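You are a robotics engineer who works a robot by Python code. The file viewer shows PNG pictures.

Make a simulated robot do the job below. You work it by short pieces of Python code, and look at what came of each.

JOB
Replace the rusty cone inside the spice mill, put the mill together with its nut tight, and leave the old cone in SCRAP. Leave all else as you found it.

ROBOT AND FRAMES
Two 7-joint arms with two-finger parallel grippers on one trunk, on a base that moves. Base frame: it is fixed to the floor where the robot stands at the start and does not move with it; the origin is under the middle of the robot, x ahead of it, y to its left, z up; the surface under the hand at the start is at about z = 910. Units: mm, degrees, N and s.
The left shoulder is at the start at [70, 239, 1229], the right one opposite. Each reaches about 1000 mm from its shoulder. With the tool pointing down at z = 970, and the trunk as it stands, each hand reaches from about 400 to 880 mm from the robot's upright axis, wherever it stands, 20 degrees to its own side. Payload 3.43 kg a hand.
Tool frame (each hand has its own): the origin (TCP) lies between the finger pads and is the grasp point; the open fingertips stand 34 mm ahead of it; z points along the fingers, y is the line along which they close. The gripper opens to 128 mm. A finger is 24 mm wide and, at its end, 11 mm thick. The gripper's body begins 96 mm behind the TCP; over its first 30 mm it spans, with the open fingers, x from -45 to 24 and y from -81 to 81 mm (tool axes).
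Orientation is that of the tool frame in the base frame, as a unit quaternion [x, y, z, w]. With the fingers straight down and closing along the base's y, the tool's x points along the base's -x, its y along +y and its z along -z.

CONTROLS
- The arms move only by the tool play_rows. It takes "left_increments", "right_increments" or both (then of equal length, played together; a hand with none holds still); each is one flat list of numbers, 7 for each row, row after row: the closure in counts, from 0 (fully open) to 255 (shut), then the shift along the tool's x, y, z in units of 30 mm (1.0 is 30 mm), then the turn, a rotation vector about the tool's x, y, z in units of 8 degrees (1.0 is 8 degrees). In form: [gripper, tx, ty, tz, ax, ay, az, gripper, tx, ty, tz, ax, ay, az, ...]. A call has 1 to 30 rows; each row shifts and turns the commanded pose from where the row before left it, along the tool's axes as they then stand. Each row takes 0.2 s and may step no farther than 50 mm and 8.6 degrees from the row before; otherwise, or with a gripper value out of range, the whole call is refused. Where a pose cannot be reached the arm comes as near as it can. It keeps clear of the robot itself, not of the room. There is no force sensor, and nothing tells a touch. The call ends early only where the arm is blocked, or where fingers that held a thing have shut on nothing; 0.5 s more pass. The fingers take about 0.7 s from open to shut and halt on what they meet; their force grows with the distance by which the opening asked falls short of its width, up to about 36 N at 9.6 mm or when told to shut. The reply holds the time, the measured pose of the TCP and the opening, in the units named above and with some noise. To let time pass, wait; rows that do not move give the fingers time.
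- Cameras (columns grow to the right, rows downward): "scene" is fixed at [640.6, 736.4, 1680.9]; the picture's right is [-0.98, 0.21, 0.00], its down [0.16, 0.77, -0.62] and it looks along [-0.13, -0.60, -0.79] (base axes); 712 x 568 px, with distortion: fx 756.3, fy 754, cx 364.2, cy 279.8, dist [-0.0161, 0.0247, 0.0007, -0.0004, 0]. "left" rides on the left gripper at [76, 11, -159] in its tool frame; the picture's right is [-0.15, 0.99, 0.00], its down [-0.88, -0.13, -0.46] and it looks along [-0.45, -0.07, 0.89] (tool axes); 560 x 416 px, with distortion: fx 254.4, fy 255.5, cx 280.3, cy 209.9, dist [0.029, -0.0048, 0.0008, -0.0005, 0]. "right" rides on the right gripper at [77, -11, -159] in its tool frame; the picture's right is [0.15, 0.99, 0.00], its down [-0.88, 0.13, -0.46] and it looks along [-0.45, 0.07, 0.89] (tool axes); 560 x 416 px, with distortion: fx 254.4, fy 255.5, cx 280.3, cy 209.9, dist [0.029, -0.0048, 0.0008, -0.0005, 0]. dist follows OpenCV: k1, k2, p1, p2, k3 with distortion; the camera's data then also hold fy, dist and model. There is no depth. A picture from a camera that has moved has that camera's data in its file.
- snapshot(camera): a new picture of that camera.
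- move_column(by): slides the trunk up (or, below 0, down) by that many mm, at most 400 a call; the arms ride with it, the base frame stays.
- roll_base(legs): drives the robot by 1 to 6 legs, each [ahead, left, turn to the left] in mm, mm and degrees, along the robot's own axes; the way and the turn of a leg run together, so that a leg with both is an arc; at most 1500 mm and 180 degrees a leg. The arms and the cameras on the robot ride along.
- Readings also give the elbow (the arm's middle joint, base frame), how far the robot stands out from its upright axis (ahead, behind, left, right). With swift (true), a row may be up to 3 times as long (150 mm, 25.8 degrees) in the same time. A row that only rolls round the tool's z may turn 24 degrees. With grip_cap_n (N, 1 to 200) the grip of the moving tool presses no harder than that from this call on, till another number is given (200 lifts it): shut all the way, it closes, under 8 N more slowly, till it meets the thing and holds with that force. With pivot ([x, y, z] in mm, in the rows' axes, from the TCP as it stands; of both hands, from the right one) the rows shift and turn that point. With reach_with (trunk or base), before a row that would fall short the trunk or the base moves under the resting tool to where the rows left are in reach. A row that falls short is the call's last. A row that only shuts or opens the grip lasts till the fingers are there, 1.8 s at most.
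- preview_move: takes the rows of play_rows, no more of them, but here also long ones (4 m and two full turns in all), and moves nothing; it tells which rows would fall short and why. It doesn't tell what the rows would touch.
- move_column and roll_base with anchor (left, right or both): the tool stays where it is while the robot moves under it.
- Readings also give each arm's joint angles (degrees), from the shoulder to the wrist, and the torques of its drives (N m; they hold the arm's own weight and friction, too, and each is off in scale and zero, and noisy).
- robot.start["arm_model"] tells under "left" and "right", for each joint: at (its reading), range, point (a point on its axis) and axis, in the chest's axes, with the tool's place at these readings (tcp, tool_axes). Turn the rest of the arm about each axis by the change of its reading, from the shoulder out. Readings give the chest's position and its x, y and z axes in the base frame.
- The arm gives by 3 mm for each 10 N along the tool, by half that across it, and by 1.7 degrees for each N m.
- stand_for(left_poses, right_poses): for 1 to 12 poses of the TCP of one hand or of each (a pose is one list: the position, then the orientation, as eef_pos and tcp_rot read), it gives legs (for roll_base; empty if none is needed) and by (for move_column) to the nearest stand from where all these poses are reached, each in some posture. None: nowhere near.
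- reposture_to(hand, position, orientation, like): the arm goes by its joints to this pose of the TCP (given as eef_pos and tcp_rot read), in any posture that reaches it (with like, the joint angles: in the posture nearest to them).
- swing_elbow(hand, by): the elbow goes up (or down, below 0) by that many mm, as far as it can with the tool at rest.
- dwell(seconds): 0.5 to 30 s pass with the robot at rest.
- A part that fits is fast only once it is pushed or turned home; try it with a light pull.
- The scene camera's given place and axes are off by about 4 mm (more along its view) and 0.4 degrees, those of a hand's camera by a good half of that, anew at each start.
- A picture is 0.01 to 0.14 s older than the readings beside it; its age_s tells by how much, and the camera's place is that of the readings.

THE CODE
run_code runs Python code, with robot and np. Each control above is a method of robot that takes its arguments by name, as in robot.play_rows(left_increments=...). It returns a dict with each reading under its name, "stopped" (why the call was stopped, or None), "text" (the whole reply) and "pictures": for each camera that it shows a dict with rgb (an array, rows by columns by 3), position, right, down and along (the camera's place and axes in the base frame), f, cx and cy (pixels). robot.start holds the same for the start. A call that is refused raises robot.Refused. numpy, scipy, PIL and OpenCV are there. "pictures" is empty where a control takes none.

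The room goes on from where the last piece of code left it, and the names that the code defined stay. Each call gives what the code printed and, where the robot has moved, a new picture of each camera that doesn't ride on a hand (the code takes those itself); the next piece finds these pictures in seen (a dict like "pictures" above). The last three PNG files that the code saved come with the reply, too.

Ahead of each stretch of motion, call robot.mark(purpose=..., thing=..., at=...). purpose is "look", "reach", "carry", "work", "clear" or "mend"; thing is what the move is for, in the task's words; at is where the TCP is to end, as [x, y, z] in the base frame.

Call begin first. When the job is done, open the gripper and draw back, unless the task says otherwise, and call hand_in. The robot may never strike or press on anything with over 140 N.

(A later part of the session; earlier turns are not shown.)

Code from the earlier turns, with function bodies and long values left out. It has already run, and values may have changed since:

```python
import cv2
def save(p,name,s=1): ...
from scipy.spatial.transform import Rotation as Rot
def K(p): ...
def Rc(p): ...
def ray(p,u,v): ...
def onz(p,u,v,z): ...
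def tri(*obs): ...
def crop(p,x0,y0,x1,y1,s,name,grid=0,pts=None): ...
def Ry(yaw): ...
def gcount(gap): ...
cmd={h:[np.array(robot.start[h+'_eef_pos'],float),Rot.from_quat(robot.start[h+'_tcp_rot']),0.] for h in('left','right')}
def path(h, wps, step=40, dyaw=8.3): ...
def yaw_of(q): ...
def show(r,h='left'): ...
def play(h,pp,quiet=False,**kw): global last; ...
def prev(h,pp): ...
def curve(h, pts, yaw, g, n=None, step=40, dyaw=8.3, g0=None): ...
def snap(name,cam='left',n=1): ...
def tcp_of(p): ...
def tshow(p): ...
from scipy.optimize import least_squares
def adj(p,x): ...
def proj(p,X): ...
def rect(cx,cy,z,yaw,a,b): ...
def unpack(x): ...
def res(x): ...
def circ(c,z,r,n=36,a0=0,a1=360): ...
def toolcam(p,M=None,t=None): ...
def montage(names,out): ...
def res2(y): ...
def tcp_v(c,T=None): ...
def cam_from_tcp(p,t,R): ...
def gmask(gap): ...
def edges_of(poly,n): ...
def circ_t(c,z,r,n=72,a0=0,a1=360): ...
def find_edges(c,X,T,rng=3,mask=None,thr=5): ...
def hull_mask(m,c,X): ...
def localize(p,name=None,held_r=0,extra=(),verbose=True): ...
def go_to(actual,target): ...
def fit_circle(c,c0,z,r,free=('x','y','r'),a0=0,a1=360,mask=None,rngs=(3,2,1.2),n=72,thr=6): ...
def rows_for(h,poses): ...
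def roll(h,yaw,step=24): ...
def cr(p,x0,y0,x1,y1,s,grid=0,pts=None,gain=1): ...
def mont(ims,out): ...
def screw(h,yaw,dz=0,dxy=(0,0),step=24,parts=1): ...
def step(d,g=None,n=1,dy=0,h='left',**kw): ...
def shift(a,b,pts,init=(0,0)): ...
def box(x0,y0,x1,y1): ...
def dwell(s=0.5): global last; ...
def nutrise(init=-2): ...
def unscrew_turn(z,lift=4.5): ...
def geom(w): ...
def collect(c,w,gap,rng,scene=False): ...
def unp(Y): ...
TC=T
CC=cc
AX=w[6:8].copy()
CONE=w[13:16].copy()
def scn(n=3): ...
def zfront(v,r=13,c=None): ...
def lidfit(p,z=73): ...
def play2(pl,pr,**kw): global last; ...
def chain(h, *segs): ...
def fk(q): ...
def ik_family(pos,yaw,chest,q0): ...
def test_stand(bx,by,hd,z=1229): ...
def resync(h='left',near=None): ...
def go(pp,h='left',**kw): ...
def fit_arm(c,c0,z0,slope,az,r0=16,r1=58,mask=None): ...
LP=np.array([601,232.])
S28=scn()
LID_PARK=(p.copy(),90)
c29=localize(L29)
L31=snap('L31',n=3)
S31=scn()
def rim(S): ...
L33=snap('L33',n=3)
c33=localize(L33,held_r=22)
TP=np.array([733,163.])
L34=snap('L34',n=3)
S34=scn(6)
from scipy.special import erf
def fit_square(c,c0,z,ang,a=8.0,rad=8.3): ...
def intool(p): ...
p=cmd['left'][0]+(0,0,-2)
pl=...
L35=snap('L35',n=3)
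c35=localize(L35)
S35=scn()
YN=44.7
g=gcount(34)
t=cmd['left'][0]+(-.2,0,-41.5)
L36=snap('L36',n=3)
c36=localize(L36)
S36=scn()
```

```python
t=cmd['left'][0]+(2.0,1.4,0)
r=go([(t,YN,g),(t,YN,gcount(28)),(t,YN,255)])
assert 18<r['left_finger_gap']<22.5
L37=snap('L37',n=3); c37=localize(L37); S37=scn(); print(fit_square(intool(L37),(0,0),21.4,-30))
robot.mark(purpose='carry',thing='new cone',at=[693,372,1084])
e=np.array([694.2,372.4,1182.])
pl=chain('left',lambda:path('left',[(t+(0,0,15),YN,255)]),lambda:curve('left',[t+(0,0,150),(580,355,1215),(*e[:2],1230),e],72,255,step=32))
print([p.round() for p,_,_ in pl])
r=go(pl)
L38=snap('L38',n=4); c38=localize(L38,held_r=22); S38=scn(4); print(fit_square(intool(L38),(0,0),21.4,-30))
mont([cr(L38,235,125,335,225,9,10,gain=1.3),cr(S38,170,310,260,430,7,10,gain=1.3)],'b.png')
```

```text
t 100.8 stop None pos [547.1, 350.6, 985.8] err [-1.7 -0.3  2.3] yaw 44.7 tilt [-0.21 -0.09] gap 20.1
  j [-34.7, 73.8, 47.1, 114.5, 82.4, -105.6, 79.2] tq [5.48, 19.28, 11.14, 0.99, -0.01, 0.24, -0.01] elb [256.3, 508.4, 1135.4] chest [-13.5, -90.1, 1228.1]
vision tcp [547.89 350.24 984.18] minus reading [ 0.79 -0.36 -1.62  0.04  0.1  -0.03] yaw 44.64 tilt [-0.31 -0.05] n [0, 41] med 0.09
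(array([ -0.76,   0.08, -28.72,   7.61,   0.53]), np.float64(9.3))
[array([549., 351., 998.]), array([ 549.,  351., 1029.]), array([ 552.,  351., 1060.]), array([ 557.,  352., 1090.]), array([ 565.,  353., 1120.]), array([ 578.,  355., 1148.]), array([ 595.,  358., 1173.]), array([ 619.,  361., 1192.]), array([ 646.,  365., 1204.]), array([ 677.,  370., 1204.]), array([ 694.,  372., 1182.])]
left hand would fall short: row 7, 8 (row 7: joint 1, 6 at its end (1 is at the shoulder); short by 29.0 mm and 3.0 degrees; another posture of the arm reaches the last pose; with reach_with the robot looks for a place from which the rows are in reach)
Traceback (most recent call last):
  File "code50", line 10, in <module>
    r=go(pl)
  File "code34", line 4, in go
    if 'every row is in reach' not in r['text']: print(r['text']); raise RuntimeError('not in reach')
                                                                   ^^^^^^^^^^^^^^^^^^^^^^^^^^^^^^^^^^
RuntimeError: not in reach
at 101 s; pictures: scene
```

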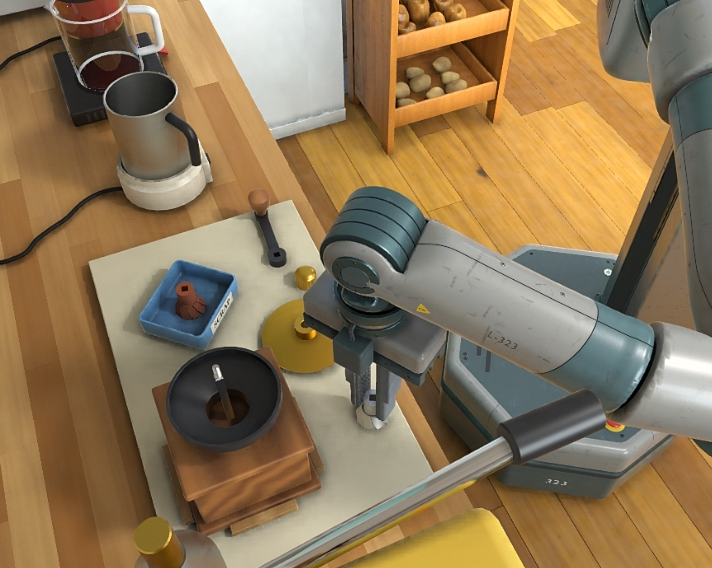

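```python
t=cmd['left'][0].copy()
for yv in (320,280,240,200):
    pl=chain('left',lambda:path('left',[(t+(0,0,15),YN,255)]),lambda:curve('left',[(555,yv,1060),(600,yv,1190),(680,350,1235),e],72,255,step=30))
    print(yv,len(pl)); prev('left',pl)
for z in (985,1100,1200):
  Rz=Rot.from_euler('z',-21.7,degrees=True); pr_=Rz.inv().apply(np.array([550+(z-985)*.25,350,z])-(-13.5,-90,0))
  for o in sorted(ik_family(pr_,45+21.7,np.array([0,0,1228.]),np.array([-10,95,10,110,90,-95,80.])),key=lambda o:o[1][2]): print(z,o[0],o[1],(Rz.apply(o[2])+(-13.5,-90,0)).round())
```

```text
320 11
every row is in reach
280 12
every row is in reach
240 13
every row is in reach
200 14
every row is in reach
985 10.6 [ -34.   75.   45.  113.   82. -104.   79.] [ 261.  507. 1142.]
985 11.0 [-55.  79.  60. 113.  86. -97.  80.] [ 257.  515. 1183.]
985 -7.8 [-74.  80.  75. 113.  88. -92.  80.] [ 256.  517. 1210.]
985 -25.9 [-92.  80.  90. 113.  90. -88.  80.] [ 257.  518. 1231.]
985 -44.0 [-110.   80.  105.  113.   91.  -84.   80.] [ 257.  517. 1253.]
1100 13.2 [ -3. 134. -30. 106. 133. -55.  57.] [ 293.  388. 1513.]
1100 -3.4 [  -3.   81.   30.  106.   88. -118.   80.] [ 316.  492. 1177.]
1100 1.7 [ -22.   84.   45.  106.   91. -113.   80.] [ 306.  499. 1202.]
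1100 4.1 [ -39.   85.   60.  106.   92. -111.   80.] [ 302.  501. 1215.]
1100 5.8 [ -56.   86.   75.  106.   93. -109.   80.] [ 299.  503. 1224.]
1100 -6.0 [ -72.   86.   90.  106.   94. -108.   79.] [ 296.  504. 1231.]
1100 -22.2 [ -88.   86.  105.  106.   95. -106.   79.] [ 294.  504. 1239.]
1200 2.5 [ -6. 144. -30.  95. 150. -63.  43.] [ 291.  325. 1564.]
1200 19.9 [  4. 127. -15.  95. 127. -79.  62.] [ 276.  422. 1483.]
1200 18.9 [  8. 111.   0.  95. 112. -96.  72.] [ 292.  473. 1388.]
1200 7.8 [   4.  102.   15.   95.  104. -107.   75.] [ 313.  484. 1329.]
1200 2.3 [  -6.   98.   30.   95.  101. -113.   77.] [ 325.  485. 1301.]
1200 -0.6 [ -19.   96.   45.   95.   99. -116.   77.] [ 332.  484. 1286.]
1200 -2.5 [ -32.   95.   60.   95.   98. -118.   78.] [ 337.  482. 1277.]
1200 -4.0 [ -46.   94.   75.   95.   97. -119.   78.] [ 340.  481. 1269.]
1200 -5.3 [ -59.   94.   90.   95.   96. -120.   78.] [ 344.  480. 1263.]
1200 -7.2 [ -73.   94.  105.   95.   95. -122.   78.] [ 347.  478. 1257.]
at 101 s; pictures: scene
```

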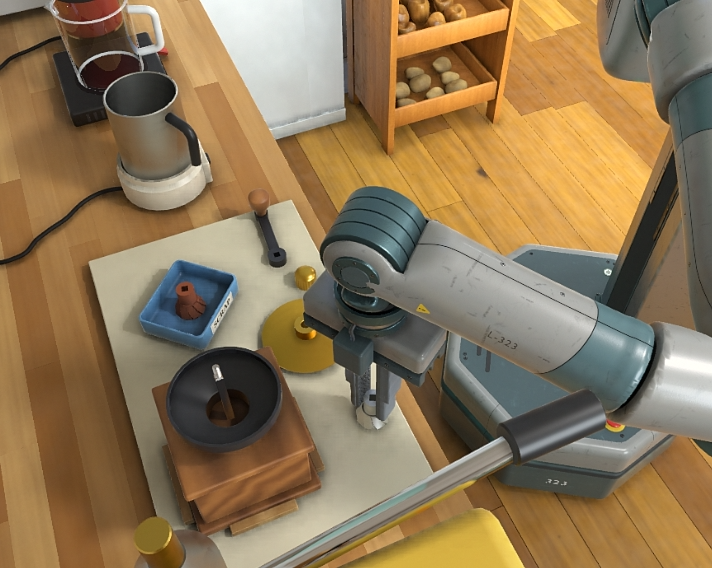

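```python
pl=chain('left',lambda:path('left',[(t+(0,0,15),YN,255)]),lambda:curve('left',[(550,250,1075),(600,240,1200),(690,365,1240),e+(0,0,4)],72,255,step=30),lambda:path('left',[(e,72,255)]))
for p,_,_ in pl:
    d=np.linalg.norm(p[:2]-AX); b=p[2]-62.5; print(p.round(),round(d),round(b))
    assert (b>1030 or d>125) and (b>1075 or d>90) and (b>1118 or d>35)
r=go(pl)
L38=snap('L38',n=4); c38=localize(L38,held_r=22); S38=scn(4); print(fit_square(intool(L38),(0,0),21.4,-30))
mont([cr(L38,235,125,335,225,9,10,gain=1.3),cr(S38,170,310,260,430,7,10,gain=1.3)],'b.png')
```

```text
[549. 351. 998.] 146 936
[ 550.  329. 1017.] 149 955
[ 554.  310. 1039.] 152 976
[ 560.  295. 1063.] 154 1000
[ 568.  285. 1088.] 152 1025
[ 580.  280. 1114.] 146 1051
[ 594.  281. 1139.] 135 1076
[ 610.  287. 1162.] 118 1099
[ 628.  299. 1181.] 98 1119
[ 646.  315. 1197.] 73 1134
[ 665.  335. 1206.] 46 1143
[ 683.  357. 1205.] 18 1143
[ 694.  372. 1186.] 1 1124
[ 694.  372. 1182.] 1 1120
t 104.1 stop None pos [694.9, 370.2, 1182.2] err [ 0.7 -2.2  0.2] yaw 72.0 tilt [ 0.39 -0.14] gap 20.1
  j [-32.5, 105.3, 45.8, 76.8, 100.0, -104.3, 91.6] tq [12.3, 20.6, 11.44, -1.7, -0.09, 0.0, -0.09] elb [373.6, 452.6, 1328.8] chest [-13.3, -89.8, 1227.3]
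vision tcp [ 693.94  370.49 1182.33] minus reading [-0.96  0.29  0.13  0.03  0.04 -0.04] yaw 71.98 tilt [ 0.35 -0.11] n [44, 57] med 0.09
(array([ -0.75,   0.1 , -28.57,   7.52,   0.55]), np.float64(9.9))
at 104 s; pictures: scene, b.png
```

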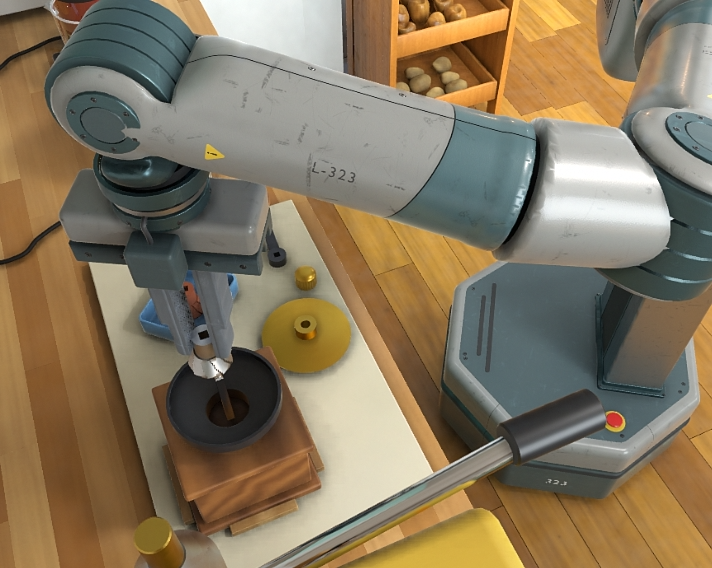

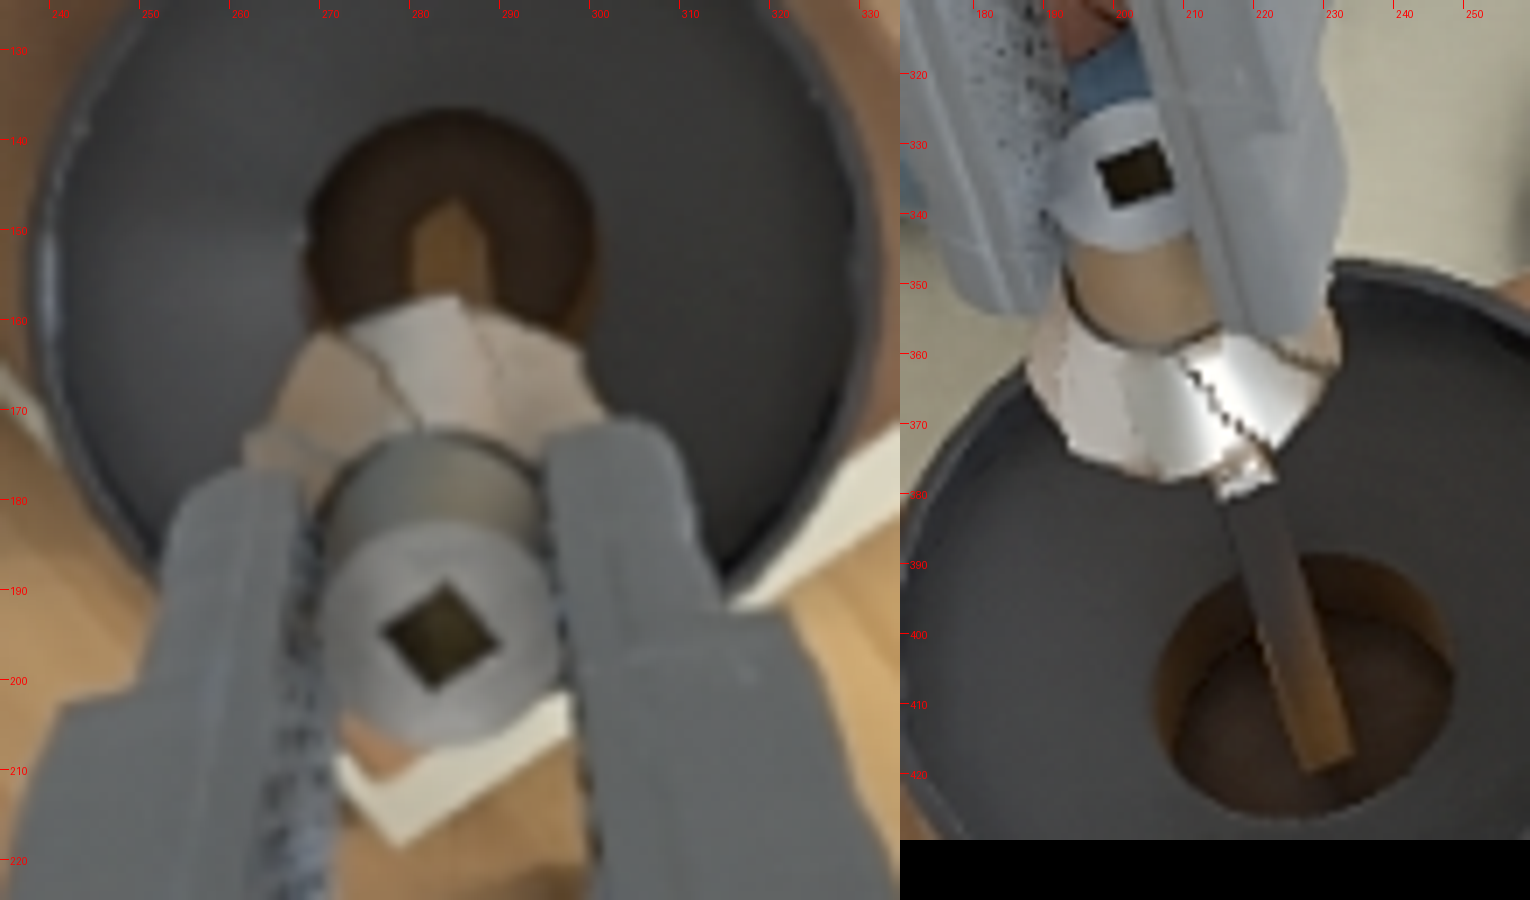

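```python
def cone_state(n=3,pic=None):
    L=snap('L',n=n); c=localize(L,held_r=22,verbose=False); S=scn(n)
    v,_=fit_square(intool(L),(-.7,0),21.4,-29,rad=7.5); top=c['tcp']+c['R'].apply([v[0],v[1],21.4])
    s,_=fit_square(S,top,top[2],11,rad=6.3)
    X,er=tri((c,*proj(c,top)[0]),(S,*proj(S,[s[0],s[1],top[2]])[0]))
    m=gmask(L['read'][2]); hull_mask(m,TC,np.r_[circ((0,0),21,13),circ((0,0),62,22)])
    th=fit_circle(c,AX,1039.4,20.55,free=('x','y'),mask=m,thr=3)[0]; rm=fit_circle(c,AX,1064,52.9,free=('x','y','r'),mask=m)[0]; ts=fit_circle(S,AX,1039.4,20.55,free=('x','y'),a0=-40,a1=220,thr=3)[0]
    print('tcp',c['tcp'].round(2),'yaw %.2f'%yaw_of(c['R'].as_quat()),'tilt',np.degrees(c['R'].apply([0,0,1])[:2]).round(2),'in tool',v)
    print(' top(hand)',top.round(2),'ang %.1f'%((yaw_of(c['R'].as_quat())-v[2])%90),'| scene',s[:3],'| tri',X,er)
    print(' throat(hand)',th['x'],th['y'],'rim(hand)',rm['x'],rm['y'],rm['r'],'throat(scene)',ts['x'],ts['y'])
    if pic: mont([cr(L,235,125,335,235,8,10,gain=1.3),cr(S,170,310,260,440,7,10,gain=1.3)],pic)
    return c,top
c,top=cone_state()
d=np.array([-1.7,.45,-5.]); p=cmd['left'][0]+d
r=go([(p,72.6,255),(p,72.6,255)])
c,top=cone_state(pic='b.png')
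```

```text
tcp [ 693.96  370.46 1182.36] yaw 71.98 tilt [ 0.35 -0.11] in tool [ -0.75   0.11 -28.64   7.54   0.56]
 top(hand) [ 694.22  371.17 1160.96] ang 10.6 | scene [694.88 369.8   11.06] | tri [ 694.4  370.7 1162.1] [0.4, 0.4]
 throat(hand) 692.64 372.05 rim(hand) 692.67 371.98 52.85 throat(scene) 692.91 371.51
t 104.9 stop None pos [693.8, 373.0, 1178.2] err [1.3 0.2 1.2] yaw 72.6 tilt [ 0.2  -0.28] gap 20.1
  j [-32.3, 104.7, 45.6, 77.3, 99.7, -104.2, 92.2] tq [12.5, 20.87, 11.38, -1.03, -0.05, 0.02, -0.05] elb [371.2, 453.3, 1326.7] chest [-13.1, -89.6, 1227.3]
tcp [ 692.77  372.63 1178.02] yaw 72.52 tilt [ 0.19 -0.24] in tool [ -0.75   0.09 -28.68   7.55   0.57]
 top(hand) [ 692.98  373.29 1156.61] ang 11.2 | scene [693.2  371.43  12.18] | tri [ 692.8  372.6 1158.3] [0.2, 0.2]
 throat(hand) 692.83 372.25 rim(hand) 692.91 372.3 52.91 throat(scene) 692.87 371.52
at 105 s; pictures: scene, b.png
```

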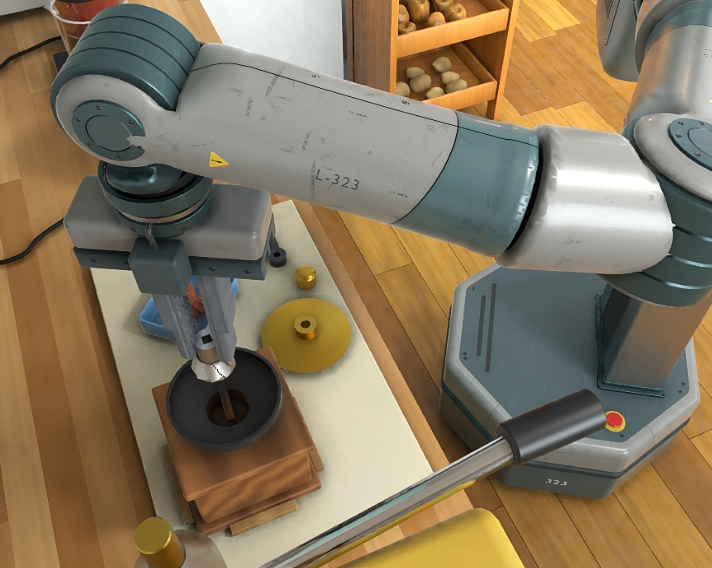

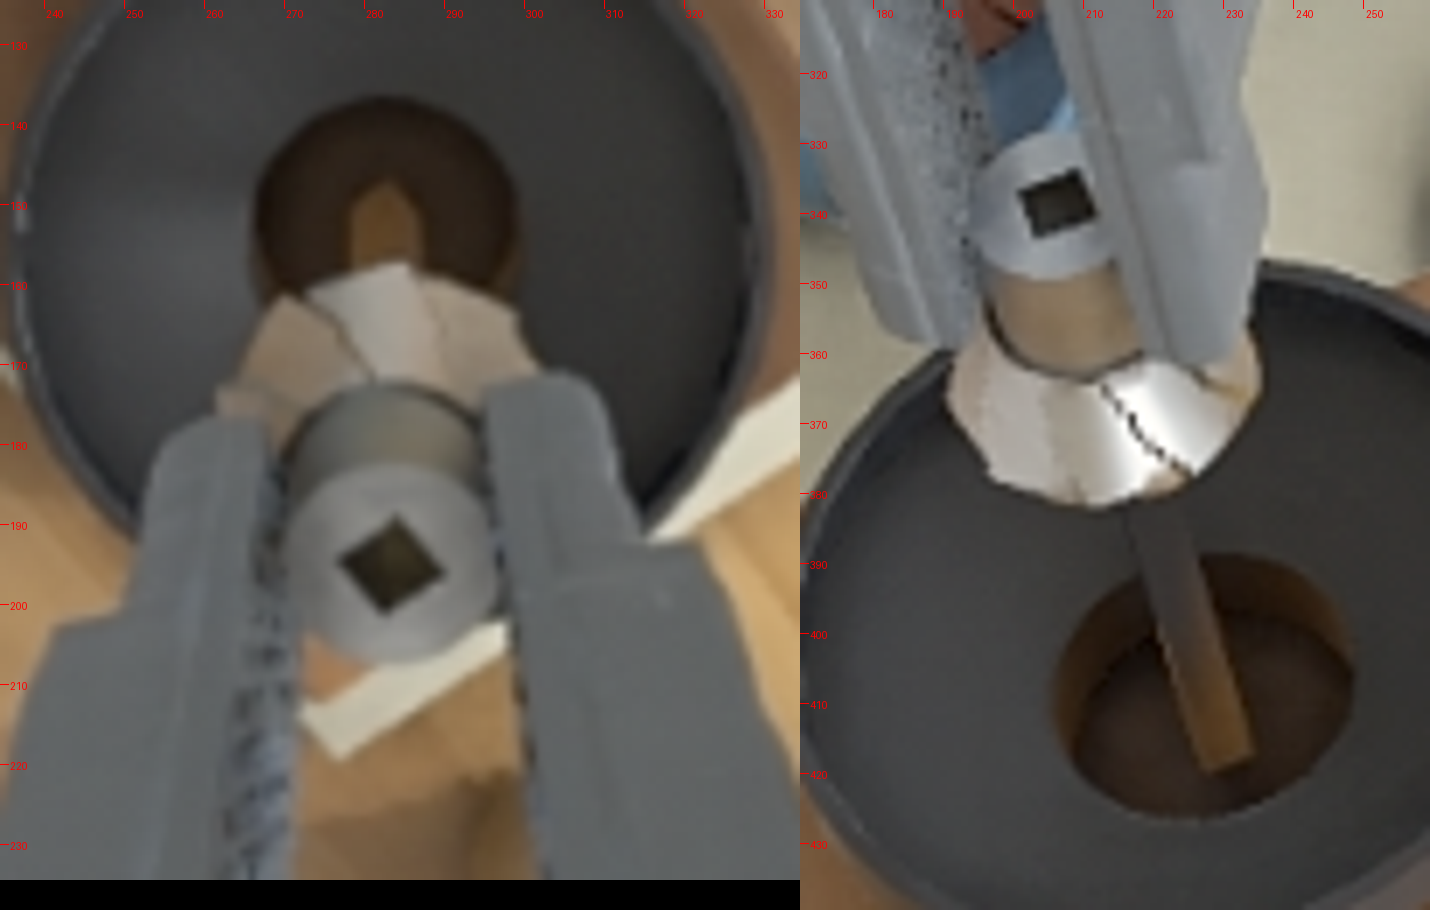

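```python
p=cmd['left'][0]+(-.2,-.5,0); YI=72.5
r=go([(p+(0,0,-z),YI,255) for z in (2,4,6,8,10)])
c,top=cone_state(pic='b.png')
```

```text
t 106.3 stop None pos [692.0, 371.1, 1167.1] err [-0.3 -1.2  0.1] yaw 72.5 tilt [0.41 0.02] gap 20.1
  j [-32.4, 103.8, 45.2, 79.0, 99.2, -103.3, 93.1] tq [12.09, 20.05, 11.68, -0.59, 0.53, -0.53, -0.12] elb [367.6, 454.9, 1318.8] chest [-12.8, -89.6, 1227.3]
tcp [ 691.3   370.21 1167.18] yaw 72.50 tilt [ 0.41 -0.05] in tool [ -0.75   0.06 -28.83   7.4    0.63]
 top(hand) [ 691.62  370.92 1145.78] ang 11.3 | scene [691.81 369.35  11.5 ] | tri [ 691.5  370.4 1147.2] [0.2, 0.2]
 throat(hand) 692.8 372.16 rim(hand) 692.9 372.14 52.82 throat(scene) 692.89 371.51
at 106 s; pictures: scene, b.png
```

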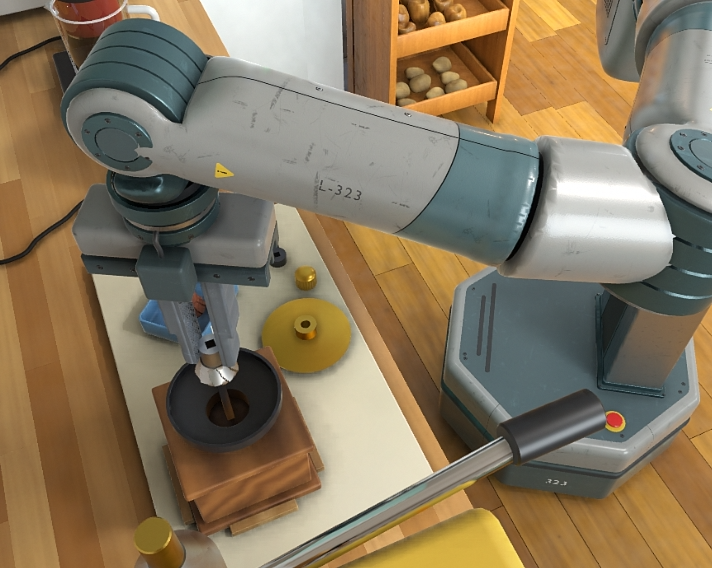

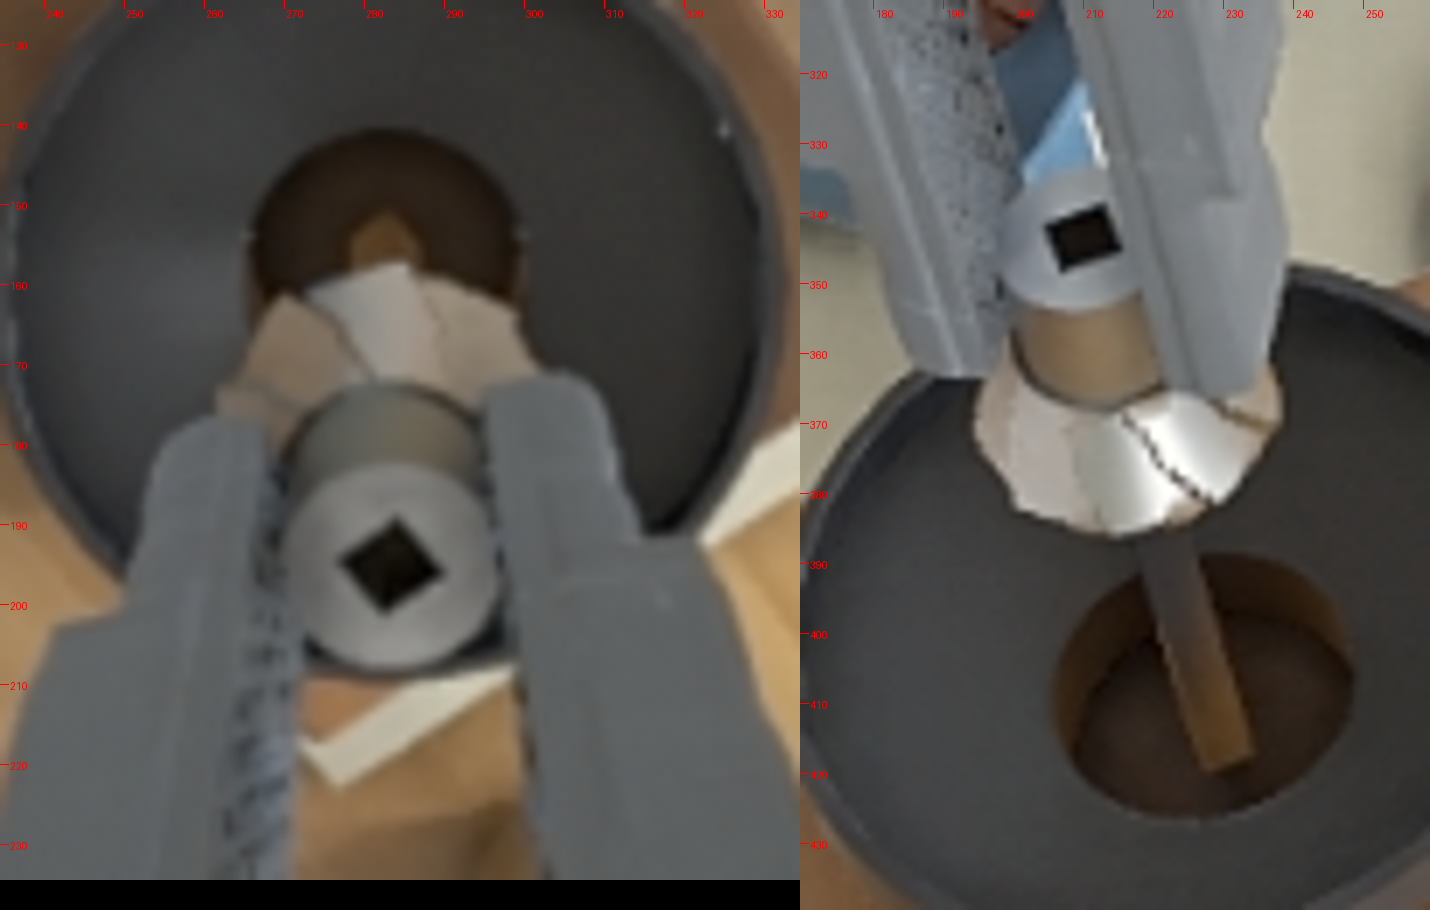

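```python
p=cmd['left'][0]+(.9,1.2,0)
r=go([(p+(0,0,-z),YI,255) for z in (3,6,9,11,13,15,17)])
c,top=cone_state(pic='b.png')
```

```text
t 108.1 stop None pos [693.5, 372.4, 1150.9] err [ 0.3 -1.1  0.9] yaw 72.5 tilt [ 0.39 -0.14] gap 20.1
  j [-33.1, 102.9, 44.5, 79.7, 98.8, -101.7, 93.1] tq [11.63, 20.58, 11.82, -1.23, 0.24, -0.36, -0.03] elb [370.5, 459.3, 1315.2] chest [-13.0, -89.8, 1227.3]
tcp [ 691.82  371.96 1151.47] yaw 72.50 tilt [ 0.34 -0.16] in tool [ -0.78   0.08 -28.6    7.36   0.65]
 top(hand) [ 692.11  372.67 1130.07] ang 11.1 | scene [692.23 371.19  11.22] | tri [ 692.   372.1 1131.4] [0.1, 0.1]
 throat(hand) 692.87 372.01 rim(hand) 692.98 371.95 52.86 throat(scene) 692.87 371.48
at 108 s; pictures: scene, b.png
```

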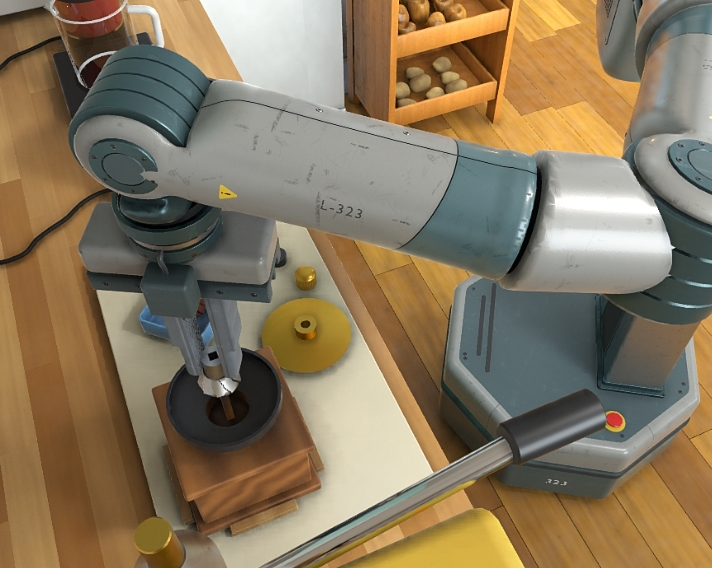

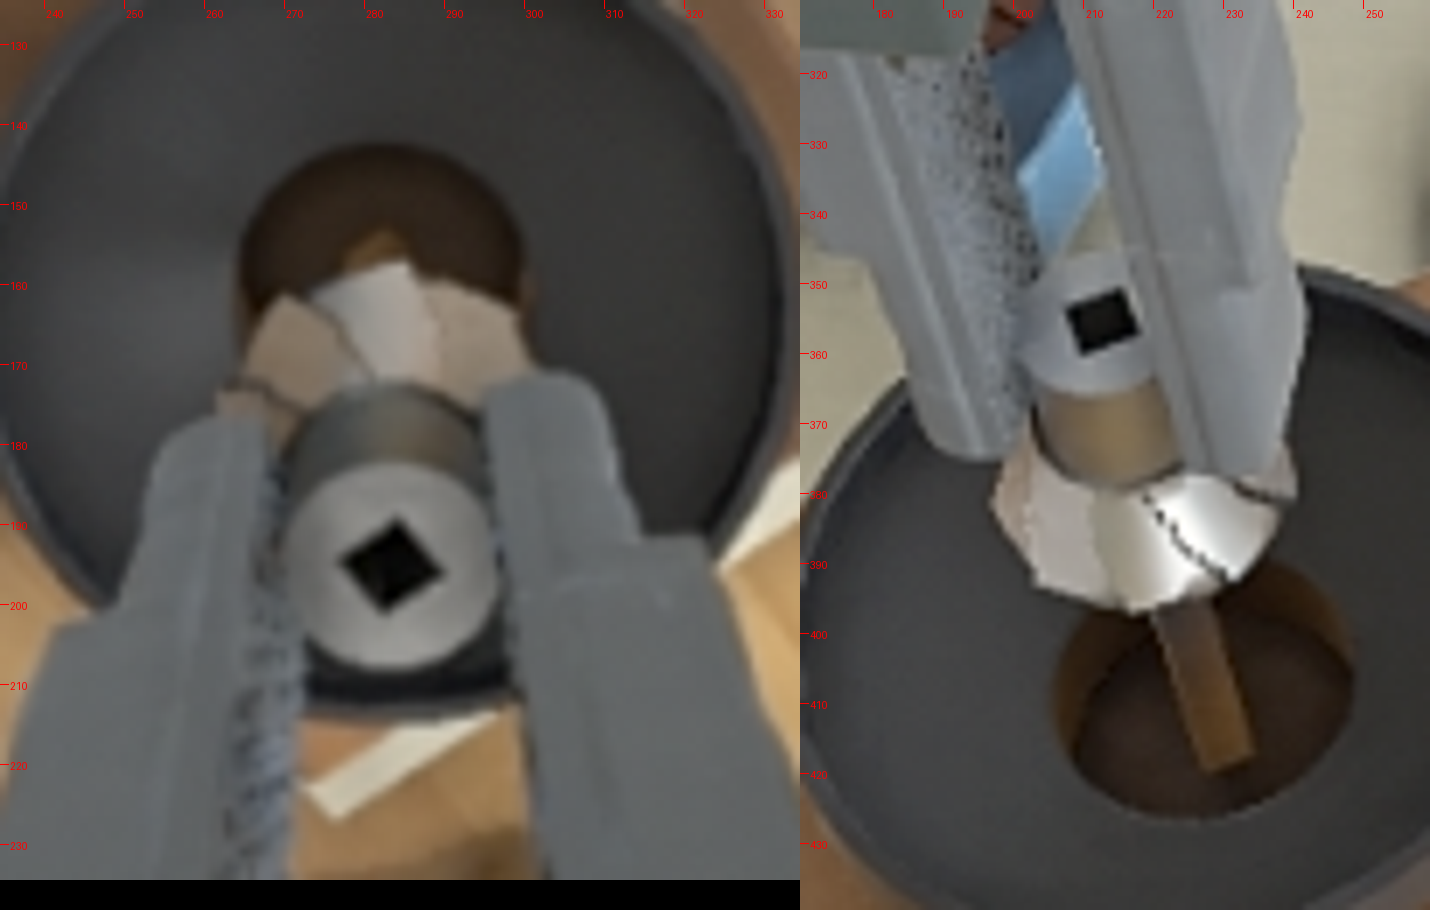

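```python
p=cmd['left'][0]+(.6,0,0)
r=go([(p+(0,0,-z),YI,255) for z in (3,6,10)])
assert r['left_eef_pos'][2]-cmd['left'][0][2]<3
p=cmd['left'][0].copy(); e2=np.array([p[0]+.3,p[1]-.3,1081.])
r=go(path('left',[(e2+(0,0,9),YI,255,8.5),(e2,YI,255,3)]))
c,top=cone_state(); L39=snap('L39',n=3); S39=scn()
mont([cr(L31,245,145,325,240,6,10,gain=1.5),cr(L39,245,145,325,240,6,10,gain=1.5),cr(S31,190,350,260,440,6,10,gain=1.5),cr(S39,190,350,260,440,6,10,gain=1.5)],'b.png')
```

```text
t 109.0 stop None pos [692.0, 372.2, 1140.6] err [-1.8 -1.3  0.6] yaw 72.5 tilt [ 0.23 -0.12] gap 20.1
  j [-33.7, 102.4, 44.0, 80.3, 98.7, -100.7, 93.2] tq [12.99, 20.35, 11.98, -0.98, 0.05, -0.28, 0.02] elb [365.5, 459.0, 1309.2] chest [-12.9, -89.6, 1227.3]
t 111.3 stop None pos [693.5, 371.6, 1082.7] err [-0.6 -1.6  1.7] yaw 72.4 tilt [ 0.07 -0.09] gap 20.1
  j [-39.2, 99.9, 43.9, 82.8, 97.1, -94.7, 94.0] tq [10.26, 18.1, 10.46, -1.06, 0.01, 0.04, -0.01] elb [365.3, 462.9, 1288.1] chest [-13.7, -89.6, 1228.5]
numpy/_core/fromnumeric.py:3860: RuntimeWarning: Mean of empty slice.
  return _methods._mean(a, axis=axis, dtype=dtype,
numpy/_core/_methods.py:144: RuntimeWarning: invalid value encountered in scalar divide
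  ret = ret.dtype.type(ret / rcount)
tcp [ 693.16  371.12 1082.69] yaw 72.49 tilt [ 0.15 -0.15] in tool [ -1.44  -0.17 -27.47   8.76   0.54]
 top(hand) [ 693.81  372.39 1061.29] ang 10.0 | scene [693.15 370.64   3.6 ] | tri [ 693.2  371.7 1063.1] [0.2, 0.2]
 throat(hand) 693.08 371.68 rim(hand) 692.96 371.94 52.81 throat(scene) 693.23 371.24
at 111 s; pictures: scene, b.png
```

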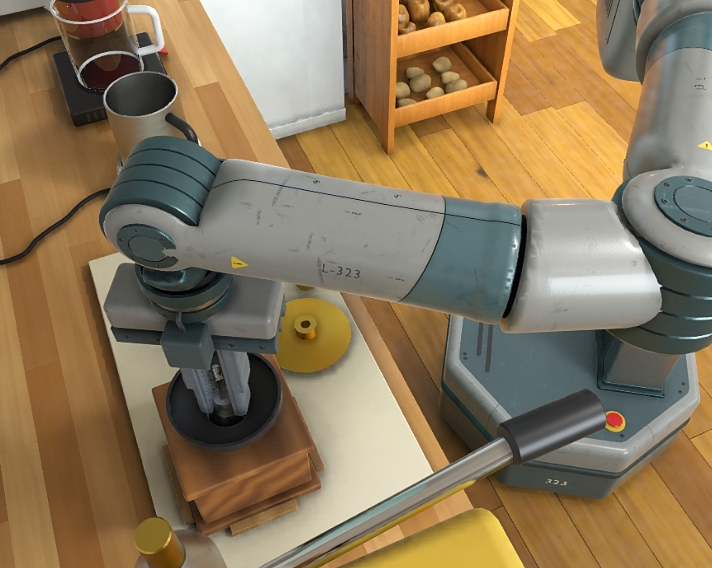

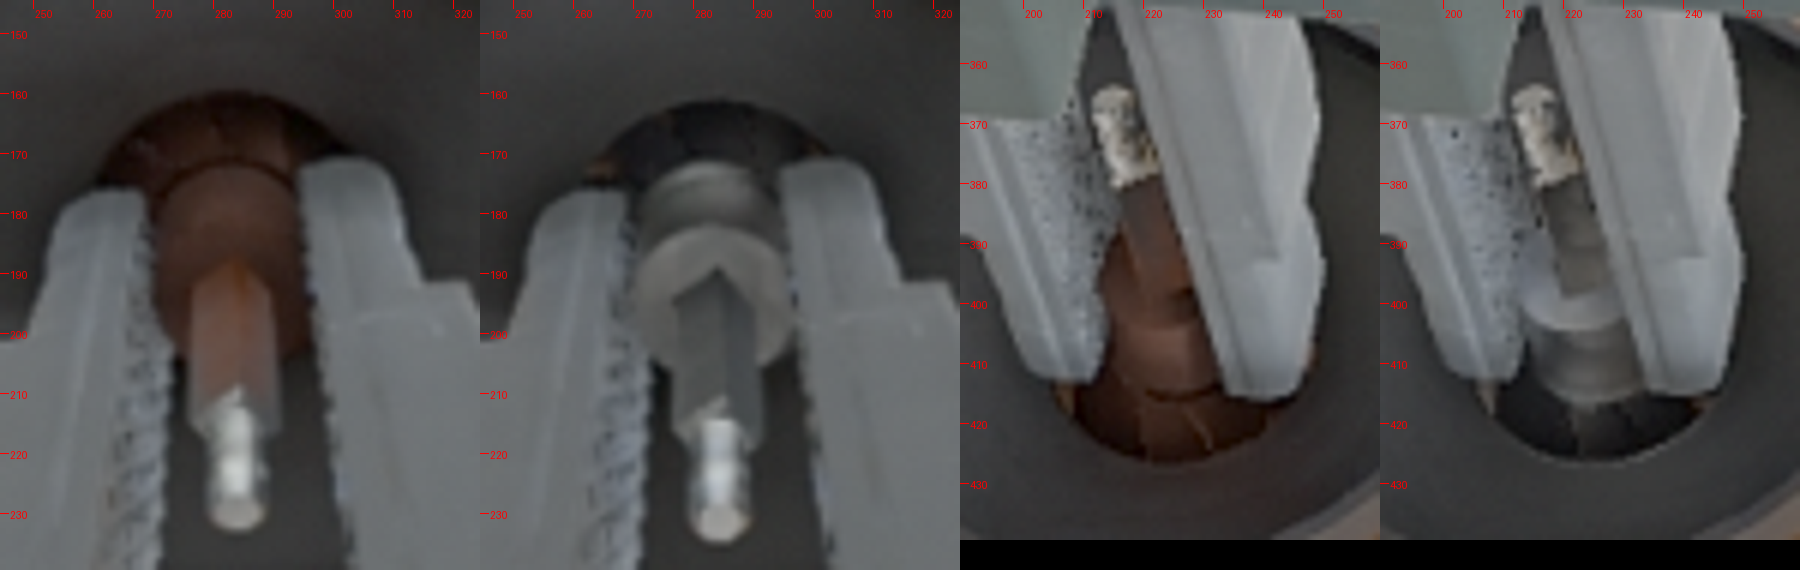

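```python
robot.mark(purpose='work',thing='new cone',at=[693,372,1082])
p=cmd['left'][0].copy(); g=gcount(33)
r=go([(p+(0,0,-2),YI,255)]*2)
robot.mark(purpose='clear',thing='new cone',at=[693,372,1160])
r=go([(p+(0,0,1),YI,255),(p+(0,0,1),YI,g)])
robot.mark(purpose='reach',thing='lid',at=[601,231,975])
print('parked lid',fit_circle(S34,LP,932,52.95,free=('x','y','r'),a0=90,a1=380)[0])
t=LID_PARK[0]+(0,0,2); g2=gcount(40)
pl=chain('left',lambda:path('left',[(p+(0,0,25),YI,g),(p+(0,0,60),YI,g)]),lambda:curve('left',[p+(0,0,140),(610,245,1200),(*t[:2],1120),t+(0,0,30)],90,g2,step=38),
 lambda:path('left',[(t+(0,0,8),90,g2),(t,90,g2)]))
print([p.round() for p,_,_ in pl])
r=go(pl)
L40=snap('L40',n=3); c40=localize(L40,held_r=56); v=lidfit(L40,44); S40=scn(5)
print('new cone top',fit_circle(S40,AX,1062,10.5,free=('z','r'),a0=-40,a1=60)[0],'throat',fit_circle(S40,AX,1039.4,20.55,free=('x','y'),a0=-40,a1=220,thr=3)[0])
mont([cr(S28,185,350,270,440,9,10,gain=1.6),cr(S40,185,350,270,440,9,10,gain=1.6)],'b.png')
```

```text
t 111.7 stop None pos [693.4, 371.5, 1082.7] err [-0.7 -1.7  3.7] yaw 72.4 tilt [ 0.32 -0.05] gap 20.1
  j [-39.3, 99.9, 43.8, 82.9, 97.0, -94.6, 94.0] tq [9.43, 16.37, 8.57, 0.01, 0.41, -0.09, -0.03] elb [365.3, 462.9, 1288.1] chest [-14.0, -89.7, 1228.6]
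t 112.6 stop None pos [693.2, 374.3, 1081.1] err [-0.9  1.1 -0.9] yaw 72.4 tilt [ 0.07 -0.09] gap 32.8
  j [-39.0, 99.6, 43.8, 83.0, 96.9, -94.8, 93.9] tq [12.48, 19.47, 11.7, -1.63, -0.1, -0.05, -0.04] elb [363.6, 466.9, 1285.2] chest [-13.4, -89.3, 1228.4]
parked lid {'x': 600.36, 'y': 231.73, 'z': 932.0, 'r': 53.18, 'n': 70, 'med': 0.15}
[array([ 694.,  373., 1106.]), array([ 694.,  373., 1141.]), array([ 687.,  362., 1173.]), array([ 669.,  335., 1186.]), array([ 649.,  305., 1183.]), array([ 632.,  278., 1167.]), array([ 618.,  257., 1142.]), array([ 609.,  243., 1110.]), array([ 604.,  236., 1076.]), array([ 601.,  233., 1040.]), array([ 601.,  232., 1004.]), array([601., 232., 982.]), array([601., 232., 974.])]
t 115.7 stop None pos [602.0, 230.9, 974.3] err [ 1.  -1.1 -0.2] yaw 90.2 tilt [-0.16 -0.  ] gap 39.9
  j [-45.3, 98.3, 37.8, 113.8, 92.1, -80.4, 141.2] tq [10.81, 14.88, 11.95, -0.17, 0.0, 0.04, -0.1] elb [362.8, 470.4, 1264.6] chest [-13.6, -89.6, 1228.4]
vision tcp [601.16 230.73 974.65] minus reading [-0.84 -0.17  0.35 -0.01  0.   -0.  ] yaw 90.16 tilt [-0.17 -0.01] n [0, 25] med 0.02
lid in tool {'x': -0.86, 'y': 0.64, 'z': 42.54, 'r': 52.95, 'n': 87, 'med': 0.1}
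new cone top {'x': 693.08, 'y': 371.68, 'z': 1063.22, 'r': 10.75, 'n': 72, 'med': 0.1} throat {'x': 693.05, 'y': 371.35, 'z': 1039.4, 'r': 20.55, 'n': 68, 'med': 0.1}
at 116 s; pictures: scene, b.png
```

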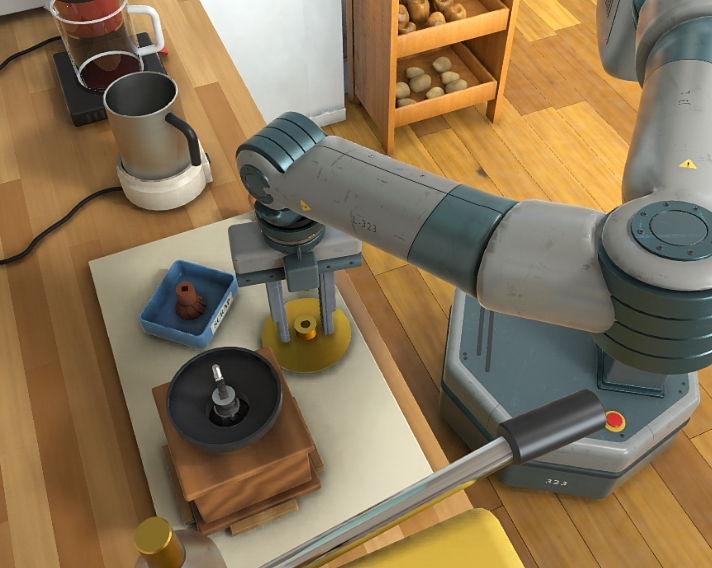

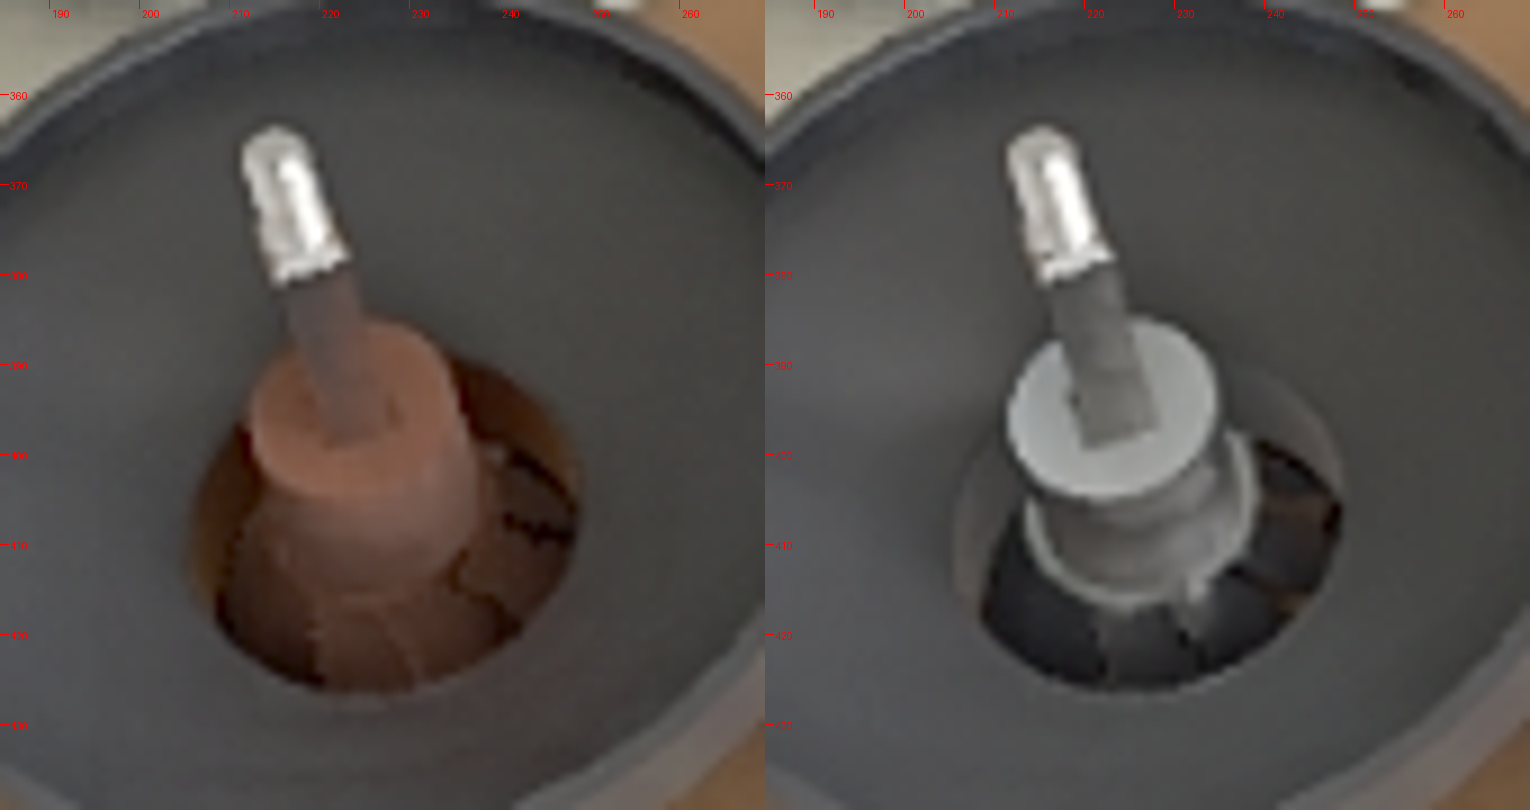

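```python
t=cmd['left'][0]+(-.6,.7,0)
r=go([(t,90,gcount(34)),(t,90,255)])
assert 23<r['left_finger_gap']<27
robot.mark(purpose='carry',thing='lid',at=[693,372,1109])
e=np.array([693.8,372.6,1160.])
pl=chain('left',lambda:path('left',[(t+(0,0,15),90,255)]),lambda:curve('left',[t+(0,0,150),(600,230,1200),(680,350,1225),e+(0,0,16)],96,255,step=34),lambda:path('left',[(e+(0,0,5),96,255),(e,96,255)]))
for p,_,_ in pl:
    d=np.linalg.norm(p[:2]-AX); b=p[2]-52; print(p.round(),round(d),round(b))
    assert (b>1030 or d>155) and (b>1075 or d>125) and (b>1122 or d>70 or d<25)
r=go(pl)
def lid_state(pic=None):
    L=snap('L',n=3); c=localize(L,held_r=56); S=scn(3); v=lidfit(L,43); q=c['tcp']+c['R'].apply([v['x'],v['y'],v['z']])
    s=fit_circle(S,q,q[2],52.95,free=('x','y'),a0=-30,a1=220)[0]; print('lid centre (hand)',q.round(2),'scene',s,'mill shift',rim(S))
    if pic: mont([cr(L,200,95,370,255,5,10,gain=1.3),cr(S,135,290,305,470,5,10,gain=1.3)],pic)
    return q
q=lid_state('b.png')
```

```text
t 116.7 stop None pos [601.4, 231.2, 973.3] err [ 1.  -1.5 -1.2] yaw 90.2 tilt [-0.24 -0.08] gap 25.1
  j [-45.2, 98.0, 37.7, 113.9, 92.1, -80.6, 141.1] tq [11.66, 14.2, 12.24, -1.19, 0.12, -0.07, 0.01] elb [360.0, 471.3, 1264.6] chest [-13.5, -89.6, 1228.4]
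[600. 233. 990.] 167 938
[ 600.  233. 1023.] 167 971
[ 601.  234. 1056.] 166 1004
[ 603.  236. 1089.] 163 1037
[ 607.  242. 1121.] 155 1069
[ 615.  254. 1151.] 141 1099
[ 628.  272. 1175.] 119 1123
[ 644.  296. 1191.] 90 1139
[ 662.  323. 1198.] 58 1146
[ 680.  351. 1195.] 25 1143
[ 694.  373. 1176.] 1 1124
[ 694.  373. 1165.] 1 1113
[ 694.  373. 1160.] 1 1108
t 119.9 stop None pos [694.0, 371.3, 1160.3] err [ 0.2 -1.3  0.3] yaw 96.1 tilt [0.15 0.17] gap 25.1
  j [-33.2, 103.8, 45.0, 78.8, 99.0, -102.5, 116.4] tq [12.01, 20.06, 11.55, -1.26, 0.03, 0.01, 0.04] elb [370.4, 456.1, 1317.6] chest [-12.5, -89.3, 1227.1]
vision tcp [ 693.3   371.53 1159.99] minus reading [-0.7   0.23 -0.31 -0.01 -0.02 -0.01] yaw 96.07 tilt [0.18 0.16] n [34, 47] med 0.1
lid in tool {'x': 0.06, 'y': 0.04, 'z': 42.23, 'r': 52.95, 'n': 83, 'med': 0.18}
lid centre (hand) [ 693.39  371.59 1117.76] scene {'x': 693.29, 'y': 372.29, 'z': 1117.76, 'r': 52.95, 'n': 71, 'med': 0.19} mill shift (array([-0.17, -0.02]), np.float64(3.6))
at 120 s; pictures: scene, b.png
```

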